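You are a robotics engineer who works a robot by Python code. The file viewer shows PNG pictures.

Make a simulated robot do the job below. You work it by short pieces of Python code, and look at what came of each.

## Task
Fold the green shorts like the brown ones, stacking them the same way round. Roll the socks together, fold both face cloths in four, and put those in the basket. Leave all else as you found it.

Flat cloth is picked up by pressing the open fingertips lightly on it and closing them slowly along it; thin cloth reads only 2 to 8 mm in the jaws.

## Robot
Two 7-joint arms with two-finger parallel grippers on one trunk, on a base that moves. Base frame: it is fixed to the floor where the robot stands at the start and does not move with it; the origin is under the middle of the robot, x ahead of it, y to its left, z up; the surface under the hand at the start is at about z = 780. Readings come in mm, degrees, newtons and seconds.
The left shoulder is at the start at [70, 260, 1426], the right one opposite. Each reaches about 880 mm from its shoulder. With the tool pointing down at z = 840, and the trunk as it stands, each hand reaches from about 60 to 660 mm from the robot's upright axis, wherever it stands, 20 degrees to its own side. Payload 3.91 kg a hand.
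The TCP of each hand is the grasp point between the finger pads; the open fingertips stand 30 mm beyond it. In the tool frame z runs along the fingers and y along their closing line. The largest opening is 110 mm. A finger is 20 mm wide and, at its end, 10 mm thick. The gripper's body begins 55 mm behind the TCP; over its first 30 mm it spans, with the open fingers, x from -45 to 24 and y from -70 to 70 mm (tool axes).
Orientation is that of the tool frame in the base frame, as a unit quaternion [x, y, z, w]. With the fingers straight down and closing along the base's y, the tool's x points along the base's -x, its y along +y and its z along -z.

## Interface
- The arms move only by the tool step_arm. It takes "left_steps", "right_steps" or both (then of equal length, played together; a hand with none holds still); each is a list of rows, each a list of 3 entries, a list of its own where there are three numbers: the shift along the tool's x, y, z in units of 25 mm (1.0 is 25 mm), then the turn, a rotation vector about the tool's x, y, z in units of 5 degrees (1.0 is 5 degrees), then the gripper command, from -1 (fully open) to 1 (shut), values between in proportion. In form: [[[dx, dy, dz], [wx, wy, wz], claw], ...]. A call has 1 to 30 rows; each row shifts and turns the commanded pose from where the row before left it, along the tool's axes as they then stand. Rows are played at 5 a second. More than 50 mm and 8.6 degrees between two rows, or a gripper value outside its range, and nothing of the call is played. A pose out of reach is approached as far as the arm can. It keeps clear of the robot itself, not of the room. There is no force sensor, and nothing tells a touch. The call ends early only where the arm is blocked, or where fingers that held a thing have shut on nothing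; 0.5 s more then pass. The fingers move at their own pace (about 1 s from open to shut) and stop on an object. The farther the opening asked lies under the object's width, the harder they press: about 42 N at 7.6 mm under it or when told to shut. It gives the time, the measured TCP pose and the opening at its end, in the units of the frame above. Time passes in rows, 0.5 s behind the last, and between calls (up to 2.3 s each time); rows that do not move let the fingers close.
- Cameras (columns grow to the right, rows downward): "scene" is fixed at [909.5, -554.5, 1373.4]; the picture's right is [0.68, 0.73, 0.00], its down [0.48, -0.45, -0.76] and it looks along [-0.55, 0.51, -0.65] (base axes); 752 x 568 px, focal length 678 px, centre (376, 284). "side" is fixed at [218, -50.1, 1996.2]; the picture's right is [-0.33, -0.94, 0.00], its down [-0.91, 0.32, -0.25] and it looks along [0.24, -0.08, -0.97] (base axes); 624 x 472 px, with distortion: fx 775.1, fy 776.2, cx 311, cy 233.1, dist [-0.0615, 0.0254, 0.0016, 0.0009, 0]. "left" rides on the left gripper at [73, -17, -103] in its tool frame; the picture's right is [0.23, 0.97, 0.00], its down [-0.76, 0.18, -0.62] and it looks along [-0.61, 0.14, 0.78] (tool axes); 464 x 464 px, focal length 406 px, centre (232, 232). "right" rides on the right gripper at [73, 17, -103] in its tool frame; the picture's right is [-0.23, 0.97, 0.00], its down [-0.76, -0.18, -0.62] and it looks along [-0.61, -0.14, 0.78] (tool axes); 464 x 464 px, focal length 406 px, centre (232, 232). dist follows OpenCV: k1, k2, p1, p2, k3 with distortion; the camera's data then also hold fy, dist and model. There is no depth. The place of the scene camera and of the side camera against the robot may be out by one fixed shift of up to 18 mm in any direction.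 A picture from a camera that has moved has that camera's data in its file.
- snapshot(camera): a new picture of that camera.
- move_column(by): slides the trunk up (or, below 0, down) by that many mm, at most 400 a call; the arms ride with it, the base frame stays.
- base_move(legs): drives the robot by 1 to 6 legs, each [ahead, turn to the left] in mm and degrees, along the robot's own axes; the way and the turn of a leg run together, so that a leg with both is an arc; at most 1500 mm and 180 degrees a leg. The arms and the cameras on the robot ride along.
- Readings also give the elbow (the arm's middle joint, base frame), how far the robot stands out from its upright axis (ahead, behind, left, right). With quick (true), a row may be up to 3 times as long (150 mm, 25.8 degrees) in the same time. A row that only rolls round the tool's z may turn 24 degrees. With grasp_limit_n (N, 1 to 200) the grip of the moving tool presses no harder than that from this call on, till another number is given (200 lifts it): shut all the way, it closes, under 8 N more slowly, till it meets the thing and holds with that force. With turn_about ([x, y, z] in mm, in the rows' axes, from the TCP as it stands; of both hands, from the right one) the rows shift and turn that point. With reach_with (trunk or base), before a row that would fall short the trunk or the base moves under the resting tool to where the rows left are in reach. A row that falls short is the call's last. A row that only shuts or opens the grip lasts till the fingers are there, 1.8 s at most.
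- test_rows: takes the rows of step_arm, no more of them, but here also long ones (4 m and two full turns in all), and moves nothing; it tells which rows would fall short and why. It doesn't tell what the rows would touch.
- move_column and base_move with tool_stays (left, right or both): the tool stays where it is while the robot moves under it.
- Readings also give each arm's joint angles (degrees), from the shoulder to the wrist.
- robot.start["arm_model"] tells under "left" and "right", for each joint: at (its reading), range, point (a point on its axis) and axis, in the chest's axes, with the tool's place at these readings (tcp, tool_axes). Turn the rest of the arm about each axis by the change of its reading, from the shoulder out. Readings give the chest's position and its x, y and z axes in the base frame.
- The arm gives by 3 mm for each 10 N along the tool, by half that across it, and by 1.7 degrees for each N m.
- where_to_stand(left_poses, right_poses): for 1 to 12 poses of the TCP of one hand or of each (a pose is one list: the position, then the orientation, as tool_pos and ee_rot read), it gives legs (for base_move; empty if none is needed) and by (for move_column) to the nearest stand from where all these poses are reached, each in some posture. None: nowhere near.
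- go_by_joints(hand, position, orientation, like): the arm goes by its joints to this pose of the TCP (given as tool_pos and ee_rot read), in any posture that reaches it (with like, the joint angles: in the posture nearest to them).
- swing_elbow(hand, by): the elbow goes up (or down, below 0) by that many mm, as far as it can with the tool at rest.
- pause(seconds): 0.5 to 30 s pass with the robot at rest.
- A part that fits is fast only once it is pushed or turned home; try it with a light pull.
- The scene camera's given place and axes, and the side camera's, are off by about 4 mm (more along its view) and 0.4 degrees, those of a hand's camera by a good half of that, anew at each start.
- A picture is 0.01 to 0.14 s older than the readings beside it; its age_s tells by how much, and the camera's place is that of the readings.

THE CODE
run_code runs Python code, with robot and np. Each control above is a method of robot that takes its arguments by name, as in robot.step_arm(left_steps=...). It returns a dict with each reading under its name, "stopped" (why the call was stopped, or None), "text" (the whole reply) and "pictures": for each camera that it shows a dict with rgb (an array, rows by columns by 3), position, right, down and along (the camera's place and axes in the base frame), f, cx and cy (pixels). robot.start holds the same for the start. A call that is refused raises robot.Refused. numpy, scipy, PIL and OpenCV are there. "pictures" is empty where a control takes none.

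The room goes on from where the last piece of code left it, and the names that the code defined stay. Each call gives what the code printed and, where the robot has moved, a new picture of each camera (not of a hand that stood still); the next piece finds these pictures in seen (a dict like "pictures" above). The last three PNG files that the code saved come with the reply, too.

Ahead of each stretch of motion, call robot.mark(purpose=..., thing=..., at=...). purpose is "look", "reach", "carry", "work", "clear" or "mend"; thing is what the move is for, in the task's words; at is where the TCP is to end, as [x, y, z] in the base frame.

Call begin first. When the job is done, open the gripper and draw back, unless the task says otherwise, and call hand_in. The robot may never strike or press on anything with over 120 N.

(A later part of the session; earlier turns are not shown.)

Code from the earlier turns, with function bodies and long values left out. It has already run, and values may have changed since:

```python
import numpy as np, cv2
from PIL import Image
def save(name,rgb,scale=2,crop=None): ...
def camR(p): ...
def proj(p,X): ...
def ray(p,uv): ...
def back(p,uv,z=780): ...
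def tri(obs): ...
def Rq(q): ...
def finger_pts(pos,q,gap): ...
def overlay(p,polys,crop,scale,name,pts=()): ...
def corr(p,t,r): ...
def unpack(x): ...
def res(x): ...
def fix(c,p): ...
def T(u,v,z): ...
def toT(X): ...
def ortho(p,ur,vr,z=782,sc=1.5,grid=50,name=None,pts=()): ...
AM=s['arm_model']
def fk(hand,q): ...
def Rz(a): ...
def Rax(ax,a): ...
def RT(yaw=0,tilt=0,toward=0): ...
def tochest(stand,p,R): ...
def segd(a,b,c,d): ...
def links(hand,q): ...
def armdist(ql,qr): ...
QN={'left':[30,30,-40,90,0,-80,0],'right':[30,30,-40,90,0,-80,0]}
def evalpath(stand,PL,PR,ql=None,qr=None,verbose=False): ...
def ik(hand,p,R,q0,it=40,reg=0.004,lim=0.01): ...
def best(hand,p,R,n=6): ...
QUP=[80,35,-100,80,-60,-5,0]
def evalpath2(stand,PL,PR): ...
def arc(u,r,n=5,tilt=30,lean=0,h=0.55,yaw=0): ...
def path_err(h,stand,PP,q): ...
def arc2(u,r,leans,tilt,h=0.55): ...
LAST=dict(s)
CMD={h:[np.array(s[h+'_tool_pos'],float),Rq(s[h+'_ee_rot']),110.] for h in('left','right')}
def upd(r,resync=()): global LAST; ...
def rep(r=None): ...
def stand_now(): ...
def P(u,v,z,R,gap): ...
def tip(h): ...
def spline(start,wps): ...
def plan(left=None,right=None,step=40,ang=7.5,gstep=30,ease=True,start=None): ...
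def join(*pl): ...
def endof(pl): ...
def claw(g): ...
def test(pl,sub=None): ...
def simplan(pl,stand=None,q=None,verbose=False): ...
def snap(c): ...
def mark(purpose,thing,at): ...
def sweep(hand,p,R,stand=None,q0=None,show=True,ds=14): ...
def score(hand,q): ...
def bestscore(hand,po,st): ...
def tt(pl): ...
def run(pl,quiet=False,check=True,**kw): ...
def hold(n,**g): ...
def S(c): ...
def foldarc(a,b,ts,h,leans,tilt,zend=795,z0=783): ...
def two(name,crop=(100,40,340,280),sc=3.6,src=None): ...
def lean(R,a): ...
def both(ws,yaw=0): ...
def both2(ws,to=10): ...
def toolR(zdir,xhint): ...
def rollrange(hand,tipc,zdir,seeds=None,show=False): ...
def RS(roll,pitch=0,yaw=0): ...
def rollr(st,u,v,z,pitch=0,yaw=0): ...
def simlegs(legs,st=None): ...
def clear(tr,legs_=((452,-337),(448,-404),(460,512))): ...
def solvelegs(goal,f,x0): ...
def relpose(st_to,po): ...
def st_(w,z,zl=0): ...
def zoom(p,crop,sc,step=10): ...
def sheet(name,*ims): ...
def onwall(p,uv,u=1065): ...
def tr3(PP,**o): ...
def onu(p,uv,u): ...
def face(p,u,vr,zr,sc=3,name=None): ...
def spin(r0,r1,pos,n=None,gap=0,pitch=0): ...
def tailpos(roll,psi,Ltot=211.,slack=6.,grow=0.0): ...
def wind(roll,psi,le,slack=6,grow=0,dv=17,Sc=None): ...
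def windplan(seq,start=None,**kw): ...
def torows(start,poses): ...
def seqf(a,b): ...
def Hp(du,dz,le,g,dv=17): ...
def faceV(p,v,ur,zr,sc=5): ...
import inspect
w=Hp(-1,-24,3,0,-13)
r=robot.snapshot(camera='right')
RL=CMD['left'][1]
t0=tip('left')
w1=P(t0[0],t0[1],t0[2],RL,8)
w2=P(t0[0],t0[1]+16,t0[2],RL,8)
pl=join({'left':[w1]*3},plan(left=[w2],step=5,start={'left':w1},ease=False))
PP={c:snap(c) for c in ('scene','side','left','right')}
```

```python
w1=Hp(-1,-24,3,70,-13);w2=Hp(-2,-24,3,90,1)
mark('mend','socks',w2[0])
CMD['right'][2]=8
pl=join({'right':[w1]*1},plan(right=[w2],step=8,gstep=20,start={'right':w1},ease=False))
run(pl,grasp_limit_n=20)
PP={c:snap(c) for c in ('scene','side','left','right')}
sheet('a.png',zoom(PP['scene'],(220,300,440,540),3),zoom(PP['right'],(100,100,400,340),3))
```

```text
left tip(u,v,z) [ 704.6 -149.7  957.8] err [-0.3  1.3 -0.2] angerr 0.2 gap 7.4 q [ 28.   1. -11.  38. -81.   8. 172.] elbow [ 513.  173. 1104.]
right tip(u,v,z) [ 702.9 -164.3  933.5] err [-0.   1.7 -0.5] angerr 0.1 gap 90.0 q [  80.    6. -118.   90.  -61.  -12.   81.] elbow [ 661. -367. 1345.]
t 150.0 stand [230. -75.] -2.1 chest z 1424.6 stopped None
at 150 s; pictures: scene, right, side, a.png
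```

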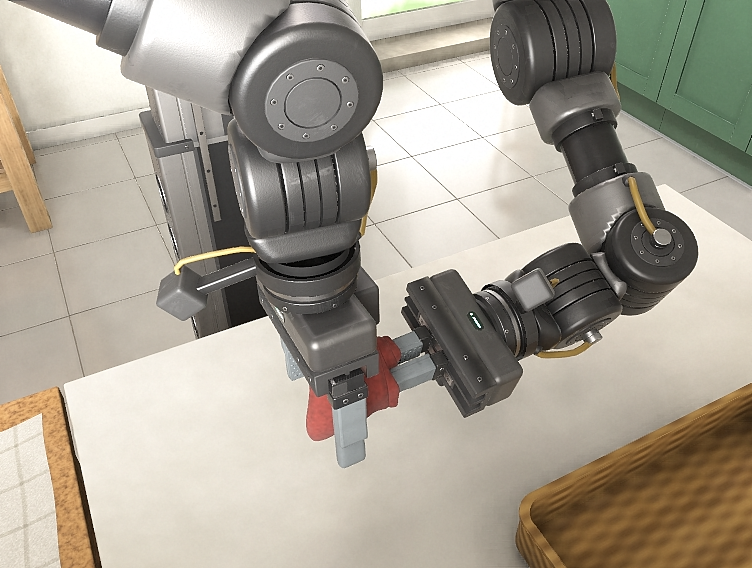

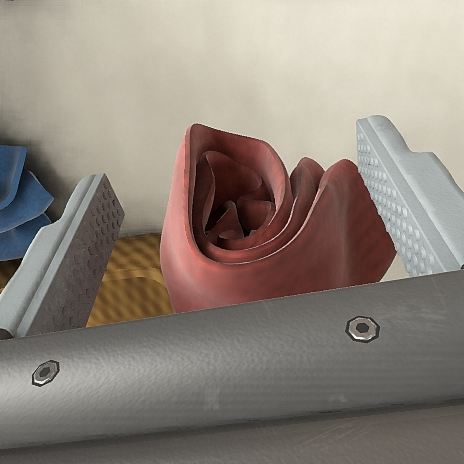

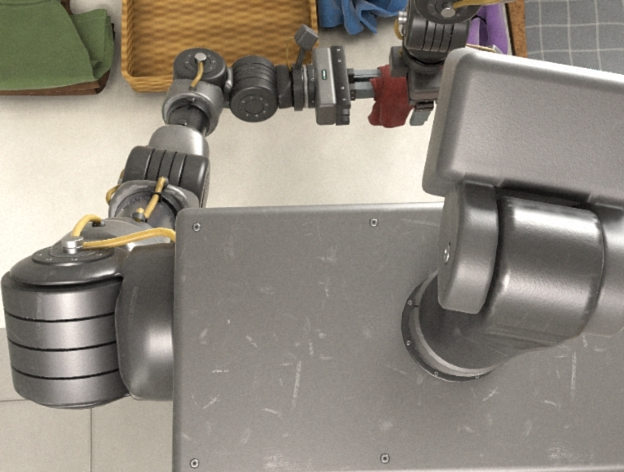

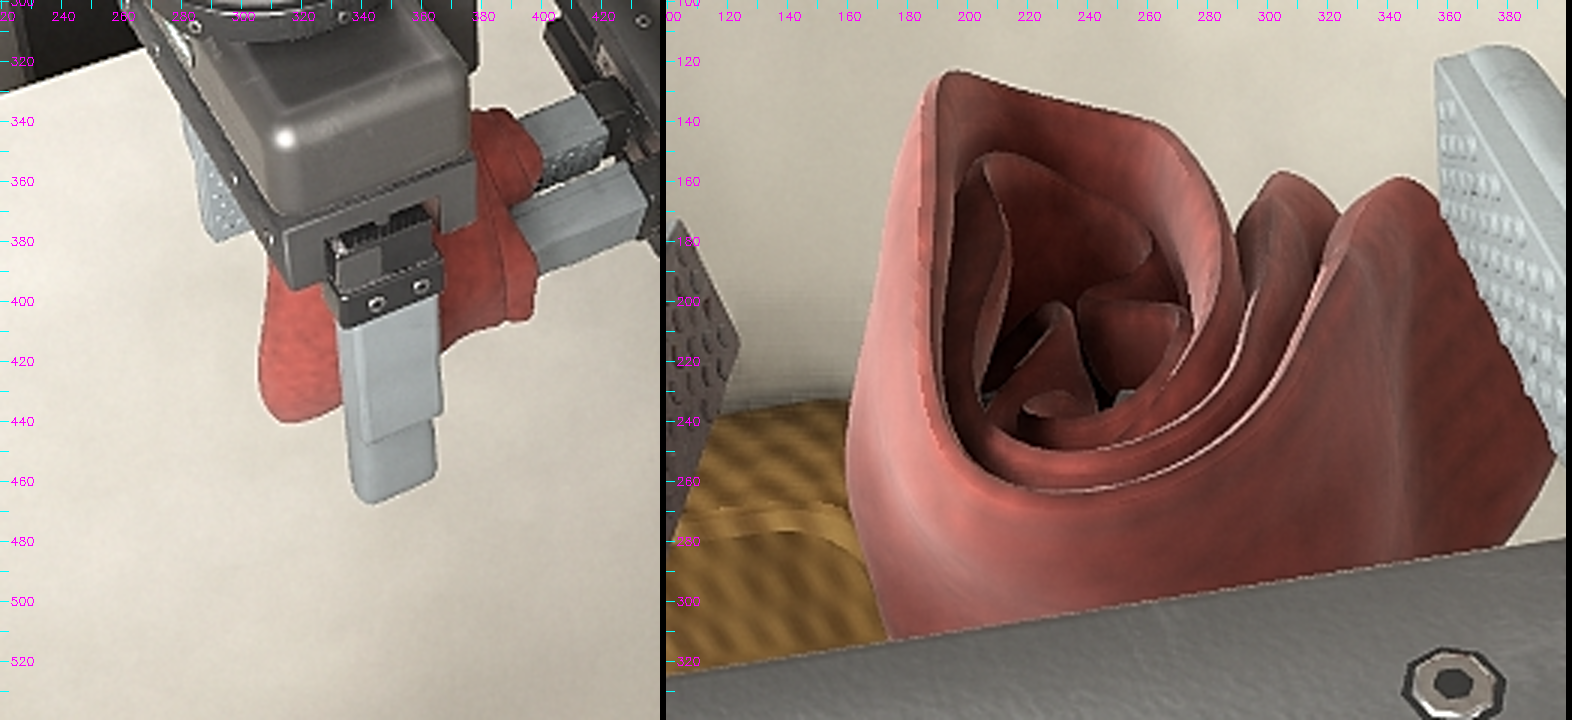

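```python
t0=tip('left')
la=P(*t0,RL,15);lb=P(*t0,RL,8.5)
ro=CMD['right'];rc=Hp(0,-24,3,0,0)
mark('mend','socks',rc[0])
pr=plan(right=[rc],step=22,gstep=18,ease=False)['right'];n=len(pr)
pl={'right':pr+[rc]*2,'left':[la]*3+[lb]*(n-1)}
run(pl,grasp_limit_n=20)
PP={c:snap(c) for c in ('scene','side','left','right')}
sheet('a.png',zoom(PP['scene'],(220,300,440,540),3),zoom(PP['right'],(100,100,400,340),3))
```

```text
left tip(u,v,z) [ 705.1 -148.8  957.9] err [ 0.1  2.2 -0.1] angerr 0.2 gap 7.0 q [ 28.   1. -11.  38. -81.   8. 172.] elbow [ 514.  175. 1104.]
right tip(u,v,z) [ 704.8 -167.4  932.8] err [-0.1 -0.5 -1.2] angerr 0.4 gap 10.1 q [  80.    7. -118.   89.  -60.  -12.   80.] elbow [ 661. -370. 1345.]
t 160.4 stand [230. -75.] -2.1 chest z 1424.6 stopped None
at 161 s; pictures: scene, right, side, a.png
```

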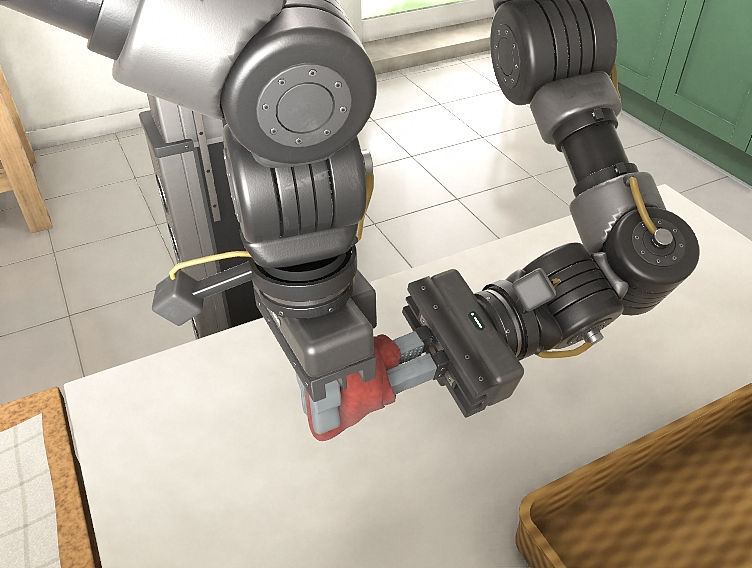

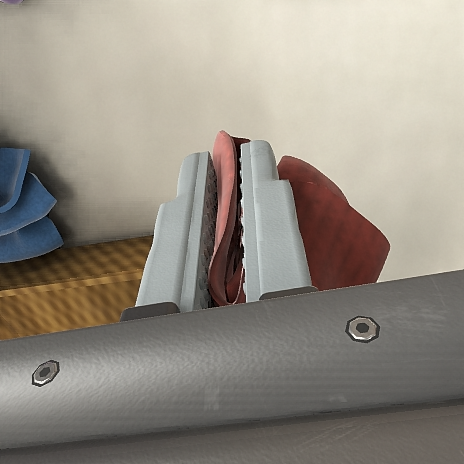

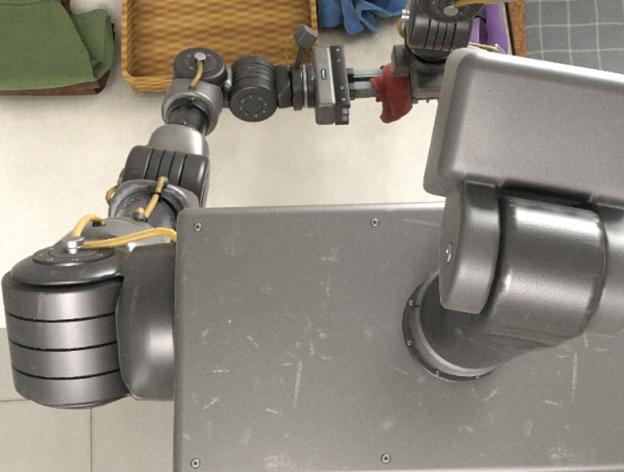

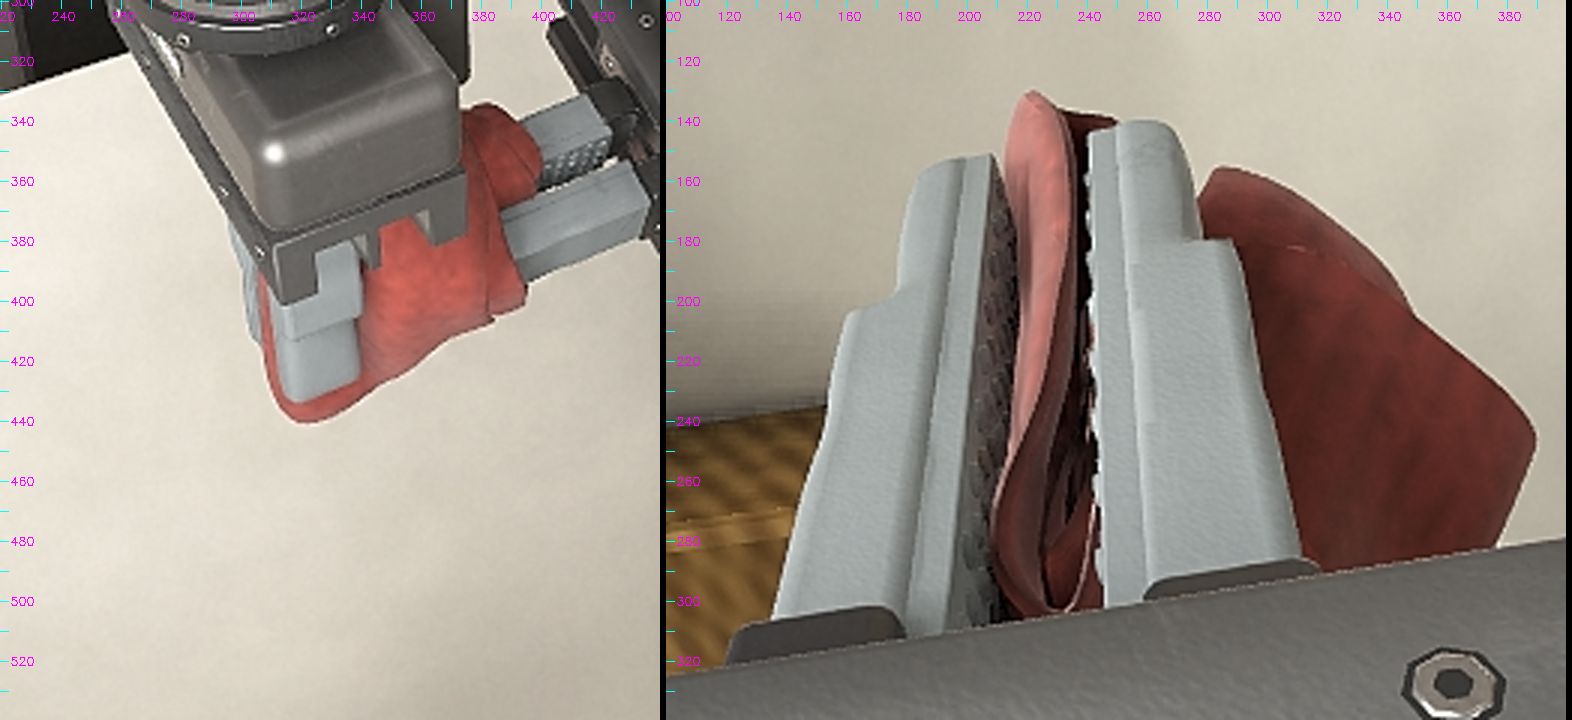

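```python
la=P(*t0,RL,12.5);lb=P(t0[0],t0[1]+14,t0[2],RL,12.5)
mark('clear','socks',lb[0])
pl=join({'left':[la]},plan(left=[lb],step=3.5,start={'left':la},ease=False))
run(pl)
PP={c:snap(c) for c in ('scene','side','left','right')}
sheet('a.png',zoom(PP['scene'],(220,300,440,540),3),zoom(PP['right'],(100,100,400,340),3))
```

```text
left tip(u,v,z) [ 704.4 -136.   957.4] err [-0.5  1.  -0.6] angerr 0.2 gap 13.0 q [ 28.   2. -11.  38. -82.   9. 172.] elbow [ 512.  182. 1103.]
right tip(u,v,z) [ 704.2 -165.7  933.6] err [-0.6  1.2 -0.4] angerr 0.4 gap 9.1 q [  80.    7. -118.   89.  -61.  -12.   80.] elbow [ 661. -369. 1345.]
t 163.0 stand [230. -75.] -2.1 chest z 1424.6 stopped None
at 164 s; pictures: scene, left, side, a.png
```

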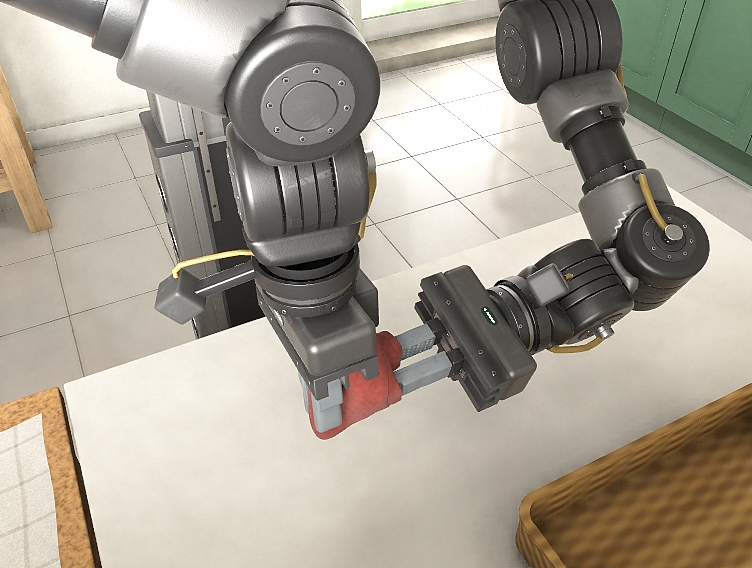

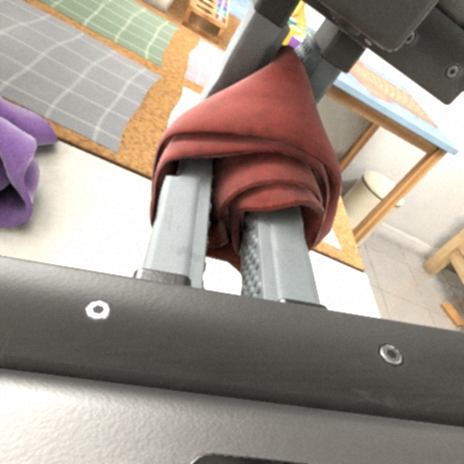

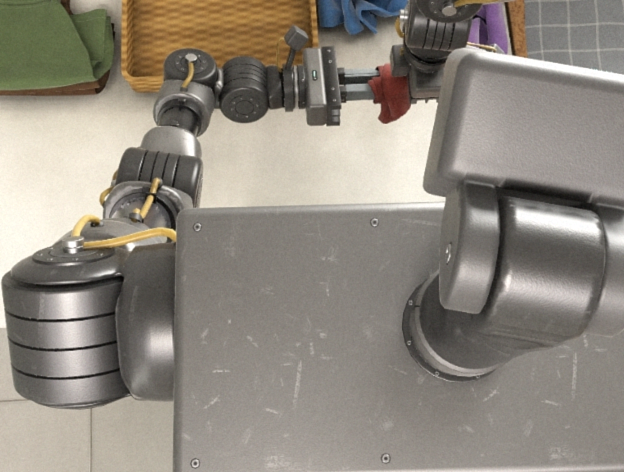

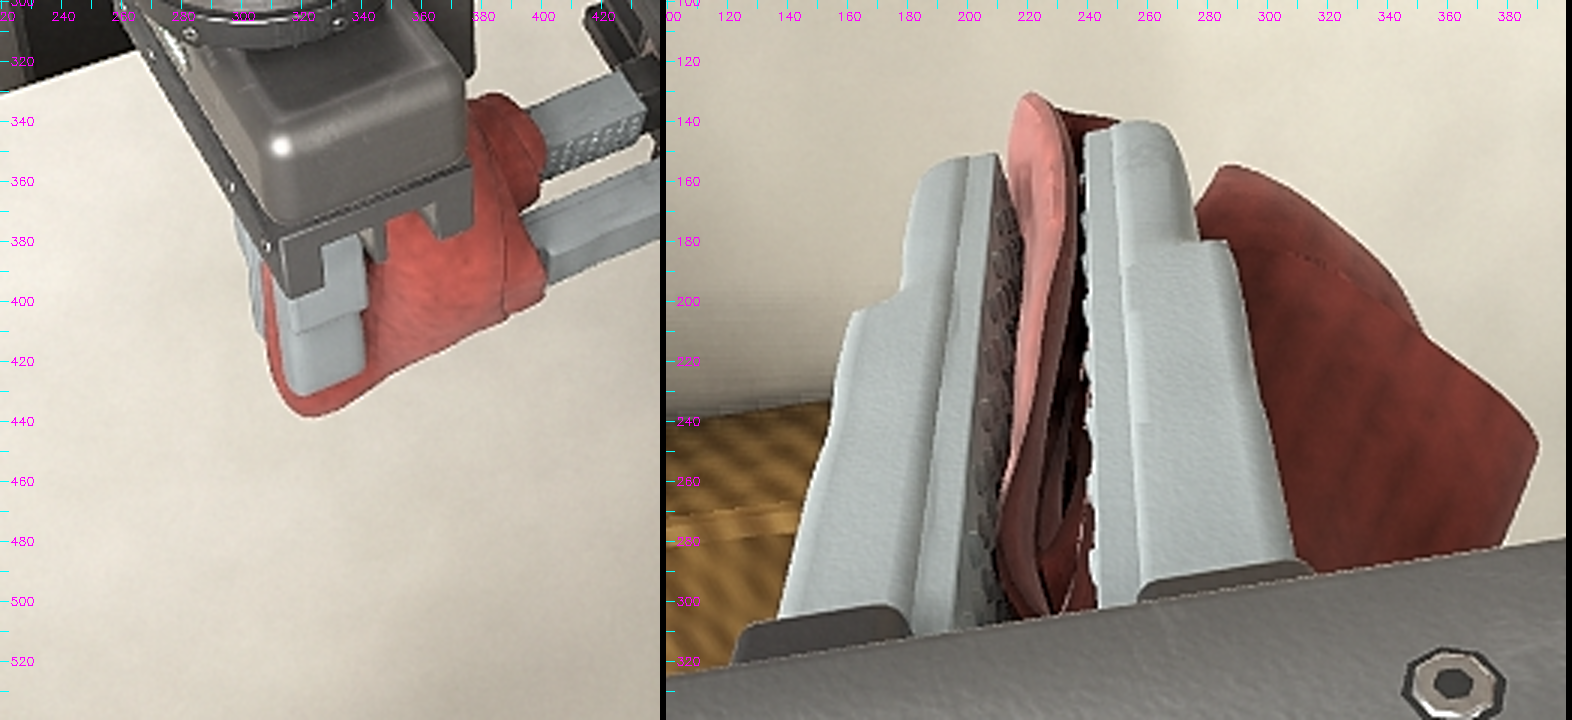

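```python
t1=tip('left')
lb=P(t1[0],t1[1]+34,t1[2],RL,12.5);lc=P(t1[0]-4,t1[1]+75,t1[2]-12,RS(365,2),30)
mark('clear','socks',lc[0])
pl=plan(left=[lb,lc],step=[6,18],ease=False)
run(pl)
PP={c:snap(c) for c in ('scene','side','left','right')}
sheet('a.png',zoom(PP['scene'],(240,300,460,540),3),zoom(PP['left'],(120,0,400,240),3))
```

```text
left tip(u,v,z) [700.3 -60.1 945.6] err [-0.8  1.9 -0.4] angerr 0.4 gap 30.0 q [ 28.  13. -24.  41. -80.  26. 164.] elbow [ 513.  245. 1110.]
right tip(u,v,z) [ 704.6 -165.8  933.1] err [-0.3  1.1 -0.9] angerr 0.4 gap 9.1 q [  80.    6. -118.   89.  -60.  -12.   80.] elbow [ 660. -368. 1345.]
t 166.2 stand [230. -75.] -2.1 chest z 1425.0 stopped None
at 166 s; pictures: scene, left, side, a.png
```

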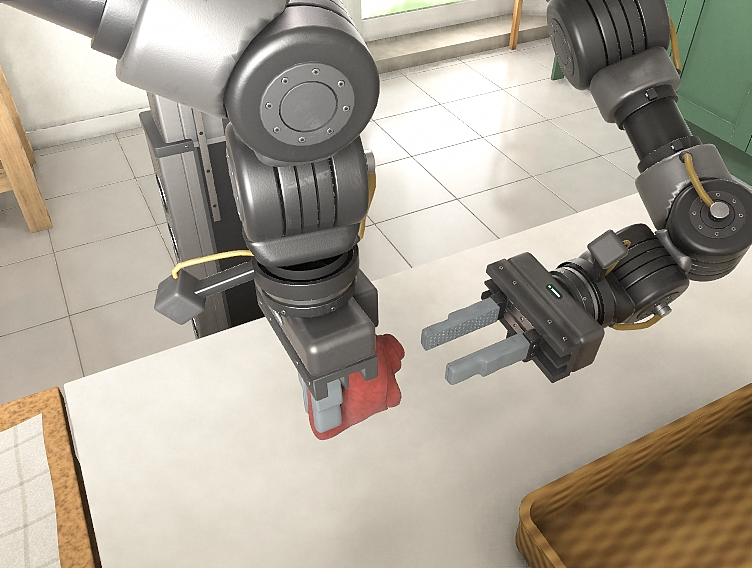

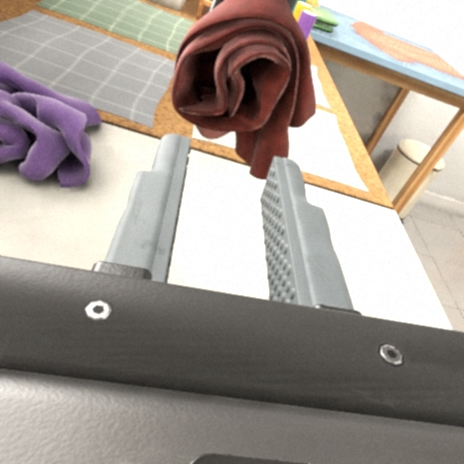

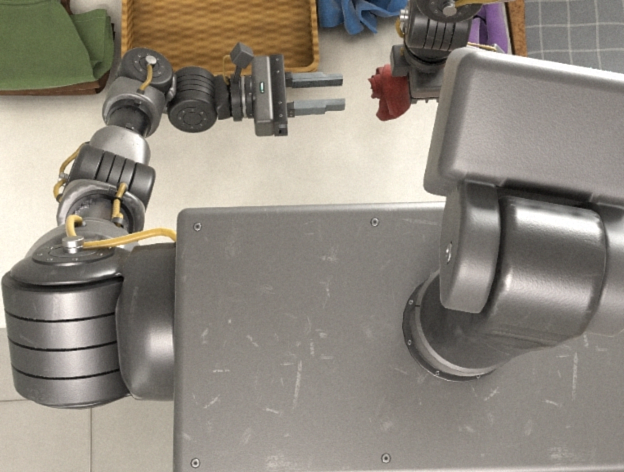

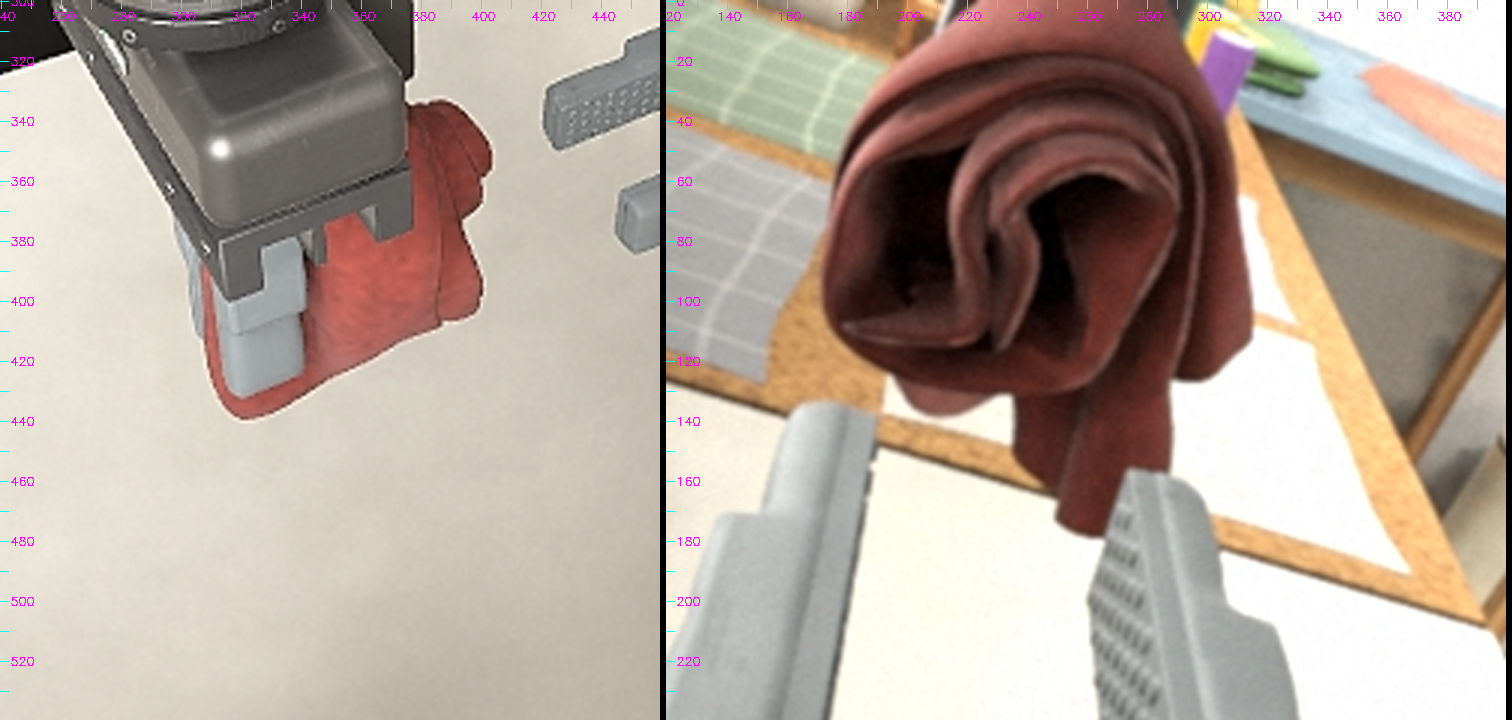

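```python
RR=lambda le: lean(RT(90),le)
for uu in (600,660):
    wr=[P(uu+45,-290,880,RR(22),0),P(uu+22,-330,815,RR(36),0),P(uu,-330,792,RR(40),0)]
    pl=plan(right=wr,step=[30,22,8]);print(uu,tt(pl))
for yaw in (0,30,60):
    wl=[P(720,-10,975,RS(360,40,25),40),P(830,-70,960,lean(RT(yaw),20),60)]
    pl=plan(left=wl);print(yaw,len(pl['left']),tt(pl))
```

```text
600 every row is in reach
660 every row is in reach
0 24 left hand would fall short: row 2, 3, 4, 5, 6 (row 2: joint 5, 7 at its end (1 is at the shoulder); short by 13.0 mm and 5.0 degrees; another posture of the arm reaches the last pose; with reach_with the robot looks for a place from which the rows are in reach)
30 21 left hand would fall short: row 2, 3, 4, 5, 6, 7 (row 2: joint 5, 7 at its end (1 is at the shoulder); short by 12.0 mm and 5.0 degrees; another posture of the arm reaches the last pose; with reach_with the robot looks for a place from which the rows are in reach)
60 18 left hand would fall short: row 2, 3, 4, 5, 6, 7 (row 2: joint 5, 7 at its end (1 is at the shoulder); short by 11.0 mm and 5.0 degrees; another posture of the arm reaches the last pose; with reach_with the robot looks for a place from which the rows are in reach)
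at 166 s; pictures: scene, side
```

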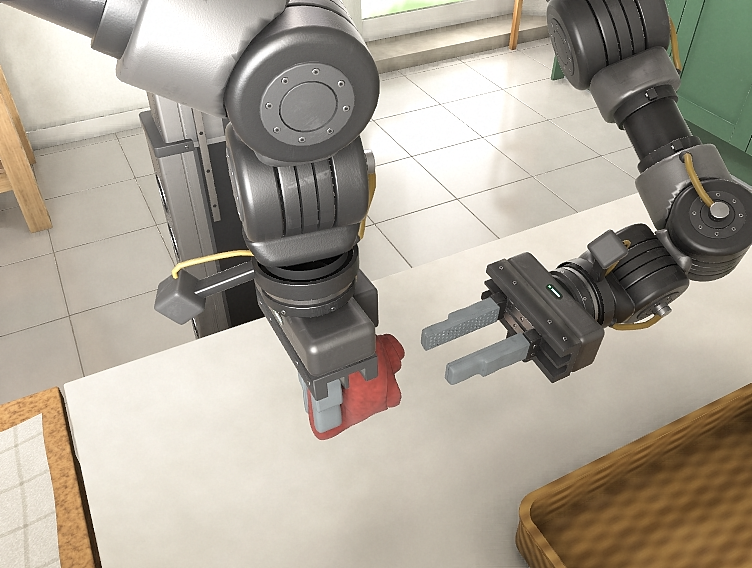

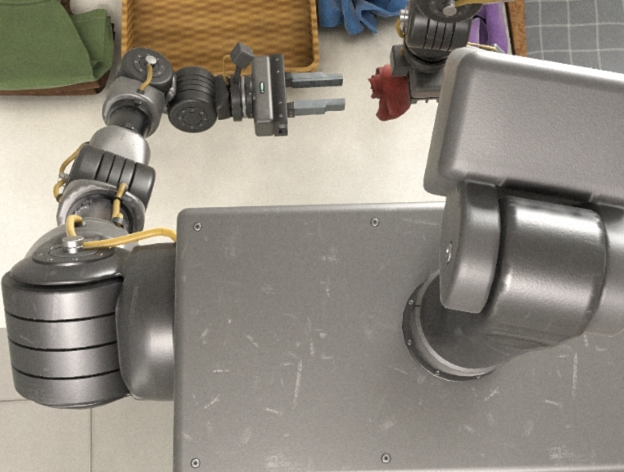

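```python
print(AM['left']['range'],AM['right']['range'],QN,QUP)
print('now');sweep('left',CMD['left'][0],CMD['left'][1],q0=LAST['left_joint angles'],ds=25)
for yaw in (0,-45,60):
    w=P(830,-70,960,lean(RT(yaw),20),60);print(yaw);sweep('left',w[0],w[1],ds=30)
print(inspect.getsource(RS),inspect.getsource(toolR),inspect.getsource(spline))
```

```text
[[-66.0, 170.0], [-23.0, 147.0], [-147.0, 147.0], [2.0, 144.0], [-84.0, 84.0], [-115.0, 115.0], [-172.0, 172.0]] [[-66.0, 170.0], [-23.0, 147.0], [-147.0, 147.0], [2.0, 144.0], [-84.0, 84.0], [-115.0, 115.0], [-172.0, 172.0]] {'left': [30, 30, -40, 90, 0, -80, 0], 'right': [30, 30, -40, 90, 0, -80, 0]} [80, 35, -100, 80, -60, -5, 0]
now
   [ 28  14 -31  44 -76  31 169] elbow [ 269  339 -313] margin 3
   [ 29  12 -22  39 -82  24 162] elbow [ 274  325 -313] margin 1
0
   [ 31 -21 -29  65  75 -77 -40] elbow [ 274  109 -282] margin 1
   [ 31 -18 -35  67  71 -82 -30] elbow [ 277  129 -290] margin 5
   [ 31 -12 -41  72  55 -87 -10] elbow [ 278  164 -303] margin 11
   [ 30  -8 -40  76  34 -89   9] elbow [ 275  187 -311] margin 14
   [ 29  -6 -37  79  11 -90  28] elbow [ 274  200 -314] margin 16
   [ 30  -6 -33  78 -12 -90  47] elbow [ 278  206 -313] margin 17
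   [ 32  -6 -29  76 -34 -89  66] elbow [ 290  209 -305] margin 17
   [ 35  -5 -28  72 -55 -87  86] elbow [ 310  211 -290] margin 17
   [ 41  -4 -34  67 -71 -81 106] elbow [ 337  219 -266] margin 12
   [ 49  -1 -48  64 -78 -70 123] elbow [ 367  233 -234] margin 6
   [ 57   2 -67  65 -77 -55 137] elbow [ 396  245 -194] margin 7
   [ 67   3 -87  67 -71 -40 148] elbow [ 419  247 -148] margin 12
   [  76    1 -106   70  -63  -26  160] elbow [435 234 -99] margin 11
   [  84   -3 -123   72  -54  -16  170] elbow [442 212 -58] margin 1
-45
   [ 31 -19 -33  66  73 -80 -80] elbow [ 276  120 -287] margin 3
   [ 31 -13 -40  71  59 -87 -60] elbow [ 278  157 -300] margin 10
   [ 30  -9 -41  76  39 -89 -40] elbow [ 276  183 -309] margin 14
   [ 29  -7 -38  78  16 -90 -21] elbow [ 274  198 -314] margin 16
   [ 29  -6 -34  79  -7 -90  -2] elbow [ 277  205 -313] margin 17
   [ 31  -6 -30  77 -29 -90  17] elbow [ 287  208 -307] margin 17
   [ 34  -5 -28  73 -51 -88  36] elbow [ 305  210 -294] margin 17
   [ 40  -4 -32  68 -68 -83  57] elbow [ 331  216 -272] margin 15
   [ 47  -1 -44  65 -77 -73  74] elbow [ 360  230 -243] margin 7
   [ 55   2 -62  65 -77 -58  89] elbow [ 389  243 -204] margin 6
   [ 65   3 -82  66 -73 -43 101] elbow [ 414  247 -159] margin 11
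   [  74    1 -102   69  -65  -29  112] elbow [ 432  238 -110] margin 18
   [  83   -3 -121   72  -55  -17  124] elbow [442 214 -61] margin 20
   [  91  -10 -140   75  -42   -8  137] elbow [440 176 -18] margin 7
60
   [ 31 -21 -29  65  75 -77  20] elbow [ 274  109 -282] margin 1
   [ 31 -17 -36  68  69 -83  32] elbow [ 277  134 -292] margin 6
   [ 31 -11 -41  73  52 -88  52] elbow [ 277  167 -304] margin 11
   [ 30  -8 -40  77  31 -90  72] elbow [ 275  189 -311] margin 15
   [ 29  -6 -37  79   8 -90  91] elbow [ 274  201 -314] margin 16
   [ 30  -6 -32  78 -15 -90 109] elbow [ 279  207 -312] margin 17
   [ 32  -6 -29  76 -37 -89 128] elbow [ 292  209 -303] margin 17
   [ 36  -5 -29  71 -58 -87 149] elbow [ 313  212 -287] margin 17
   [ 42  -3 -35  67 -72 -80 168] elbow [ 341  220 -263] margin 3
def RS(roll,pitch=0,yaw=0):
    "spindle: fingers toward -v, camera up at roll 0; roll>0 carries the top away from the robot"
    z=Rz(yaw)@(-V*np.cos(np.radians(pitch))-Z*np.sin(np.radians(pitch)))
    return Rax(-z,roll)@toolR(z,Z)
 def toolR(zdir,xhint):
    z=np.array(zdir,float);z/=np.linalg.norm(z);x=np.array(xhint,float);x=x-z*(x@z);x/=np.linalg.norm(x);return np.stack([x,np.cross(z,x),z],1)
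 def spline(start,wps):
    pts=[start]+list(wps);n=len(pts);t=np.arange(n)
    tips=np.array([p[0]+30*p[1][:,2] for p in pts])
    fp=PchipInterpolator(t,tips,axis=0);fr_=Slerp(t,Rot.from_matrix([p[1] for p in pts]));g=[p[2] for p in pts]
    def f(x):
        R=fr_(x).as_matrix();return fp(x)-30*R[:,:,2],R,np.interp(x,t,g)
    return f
at 166 s; pictures: none, as the robot has not moved
```

```python
uu=610
wr=[P(uu+60,-260,900,RR(18),0),P(uu+30,-330,826,RR(36),0)]
wl=[P(735,-45,960,RS(305,25,20),40),P(820,-85,950,lean(RT(0),15),70)]
pl=plan(left=wl,right=wr,step=[30,22]);print(len(pl['left']),tt(pl),simplan(pl))
mark('carry','socks',wr[-1][0])
run(pl)
PP={c:snap(c) for c in ('scene','side','left','right')}
Image.fromarray(zoom(PP['scene'],(60,380,300,568),4)).save('a.png')
Image.fromarray(cv2.resize(PP['left']['rgb'],None,fx=2,fy=2,interpolation=cv2.INTER_CUBIC)).save('b.png')
```

```text
21 every row is in reach (0, 226, {'left': array([ 67.38563495,  -1.06150933, -87.83813172,  60.24066052,
       -71.89583675, -33.67272488, 147.26270484]), 'right': array([  32.85422832,   42.5577966 , -102.97874381,  103.56155272,
         23.70509038,  -58.82875022,  -12.8190804 ])})
left tip(u,v,z) [819.6 -83.7 949.3] err [-0.4  1.2 -0.7] angerr 0.2 gap 69.1 q [ 58.  -1. -65.  58. -78. -52. 135.] elbow [ 635.  133. 1233.]
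right tip(u,v,z) [ 639.4 -329.3  825.6] err [-0.4  0.7 -0.3] angerr 0.5 gap 8.9 q [  58.   33. -140.  104.   19.  -63.   22.] elbow [ 550. -536. 1230.]
t 171.2 stand [230. -75.] -2.1 chest z 1424.0 stopped None
at 172 s; pictures: scene, right, left, side, a.png, b.png
```

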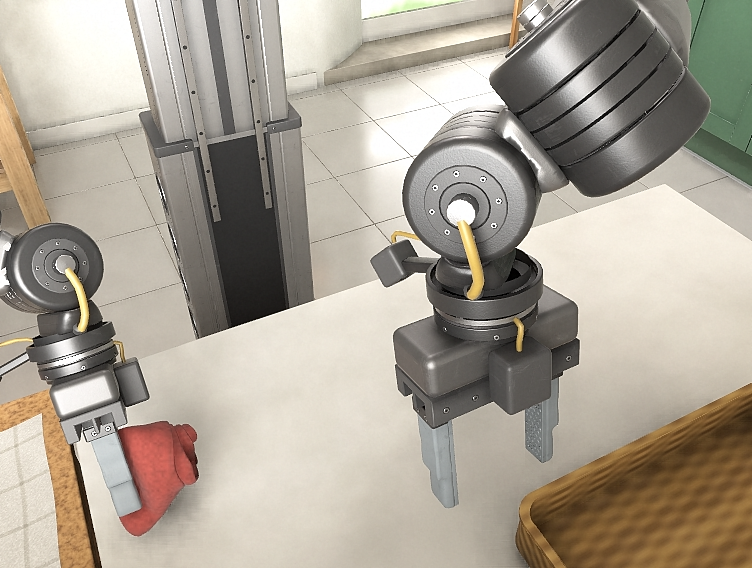

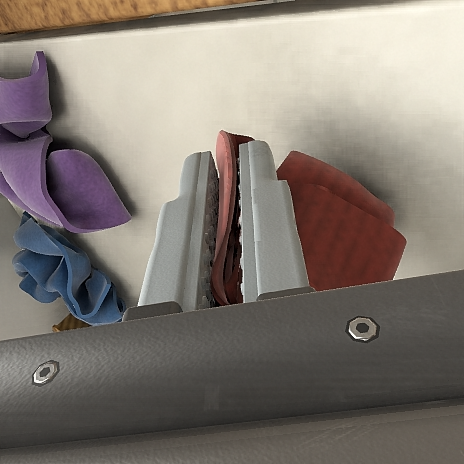

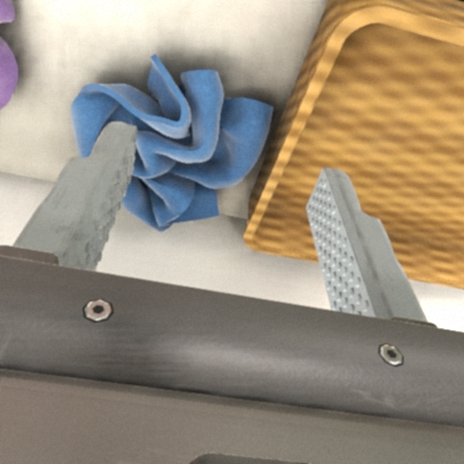

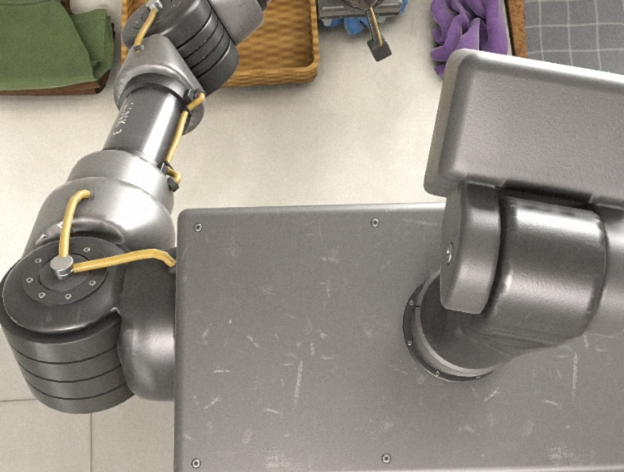

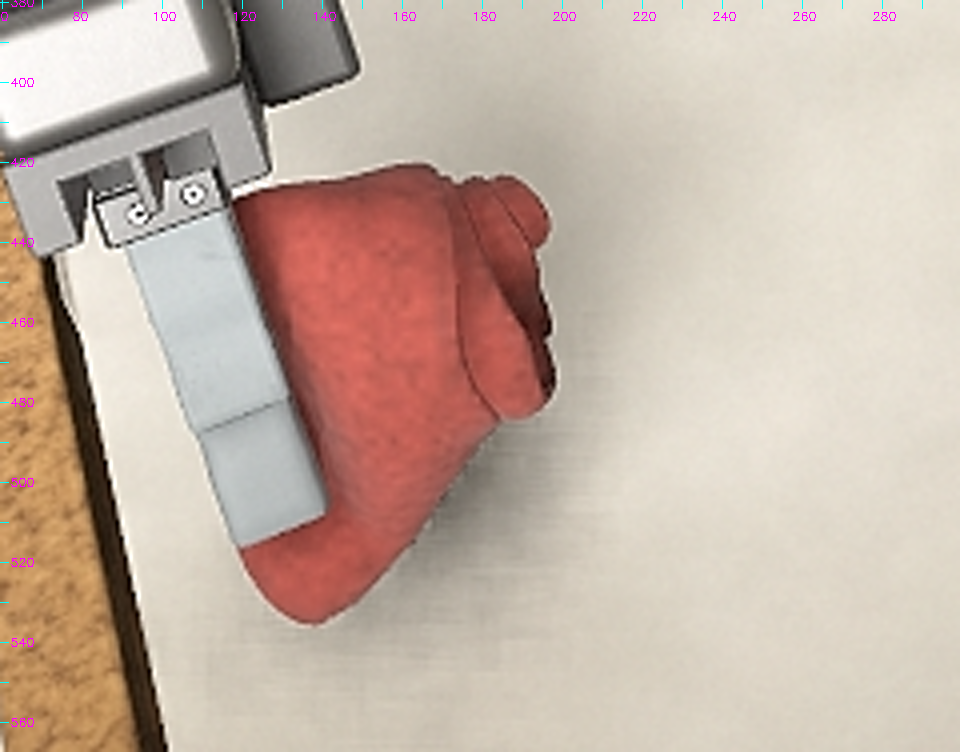

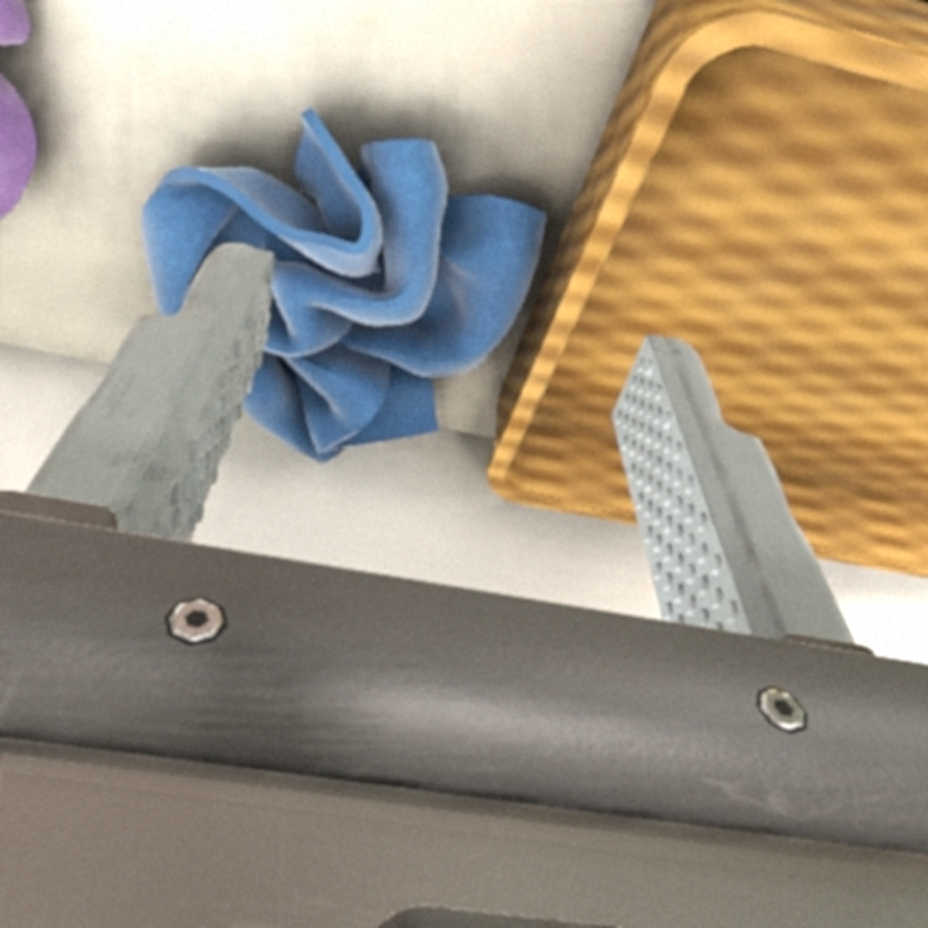

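```python
w1=P(uu+12,-328,803,RR(41),0);w2=P(uu,-326,793,RR(43),0)
n_=np.array([np.cos(np.radians(43)),0,np.sin(np.radians(43))])
c=np.array([uu,-326,793])+n_*13
w3=P(*c,RR(43),36)
w4=P(c[0]-2,c[1]-28,c[2]+4,RR(43),40)
w5=P(c[0]+10,c[1]-30,c[2]+70,RR(30),50)
pa=plan(right=[w1,w2],step=[10,6]);
st={'right':(w2[0],w2[1],10)}
pb=plan(right=[w3,w4,w5],step=[5,9,25],gstep=10,start=st,ease=False)
print(tt(join(pa,pb)))
mark('carry','socks',w2[0]);run(pa,quiet=True)
PP={c_:snap(c_) for c_ in ('scene','right')}
sheet('a.png',zoom(PP['scene'],(60,380,260,568),3),PP['right']['rgb'])
rep()
```

```text
every row is in reach
left tip(u,v,z) [819.  -84.  949.8] err [-1.   1.  -0.2] angerr 0.1 gap 69.1 q [ 58.  -1. -65.  58. -78. -52. 135.] elbow [ 635.  133. 1233.]
right tip(u,v,z) [ 609.  -324.8  792.6] err [-0.8  1.2 -0.2] angerr 0.6 gap 8.9 q [  45.   28. -145.   94.   56.  -63.   -4.] elbow [ 509. -510. 1166.]
t 174.2 stand [230. -75.] -2.1 chest z 1424.3 stopped None
at 174 s; pictures: scene, right, side, a.png
```

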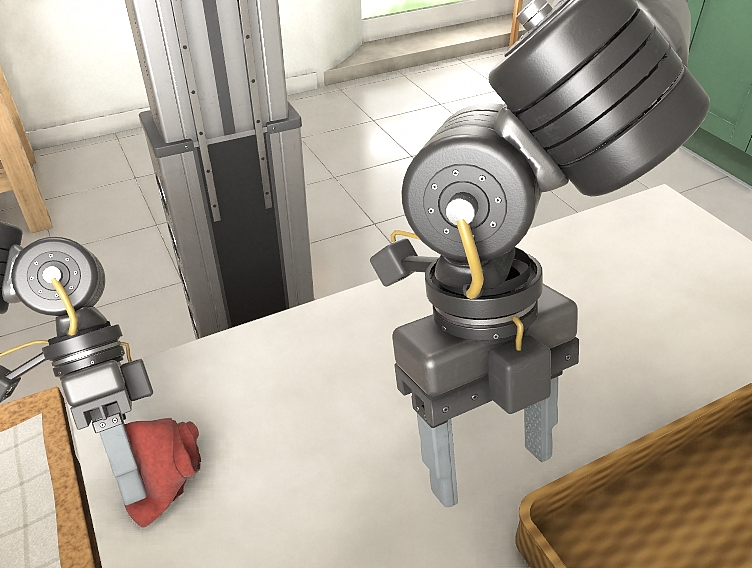

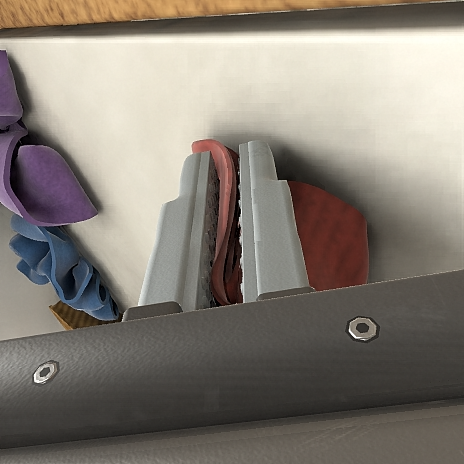

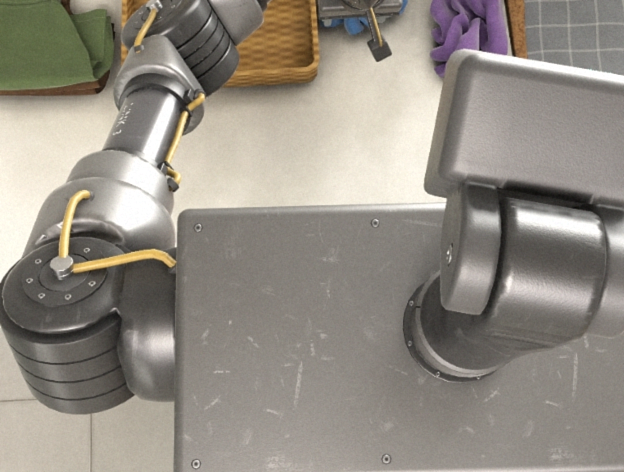

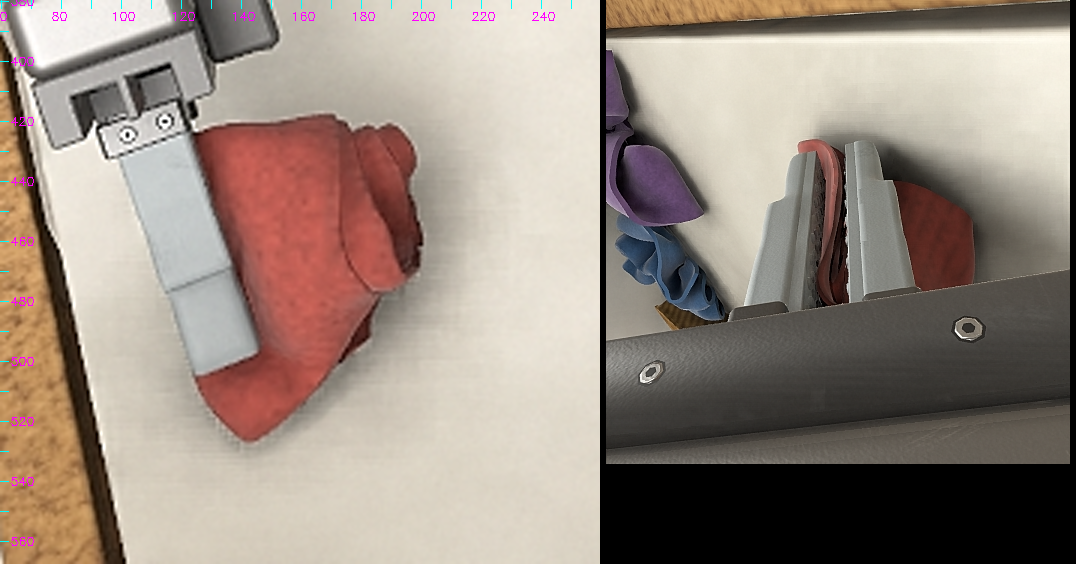

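```python
mark('clear','socks',w5[0]);run(pb,grasp_limit_n=200)
PP={c_:snap(c_) for c_ in ('scene','right')}
sheet('a.png',zoom(PP['scene'],(60,380,260,568),4),cv2.resize(PP['right']['rgb'],None,fx=1.6,fy=1.6))
```

```text
left tip(u,v,z) [819.2 -84.1 949.9] err [-0.8  0.8 -0.1] angerr 0.1 gap 69.1 q [ 58.  -1. -65.  58. -78. -52. 135.] elbow [ 635.  133. 1234.]
right tip(u,v,z) [ 629.4 -355.7  871.7] err [-0.1  0.1 -0.1] angerr 0.2 gap 50.4 q [  47.   49. -108.  114.   -6.  -62.   15.] elbow [ 472. -612. 1234.]
t 176.8 stand [230. -75.] -2.1 chest z 1425.1 stopped None
at 177 s; pictures: scene, right, side, a.png
```

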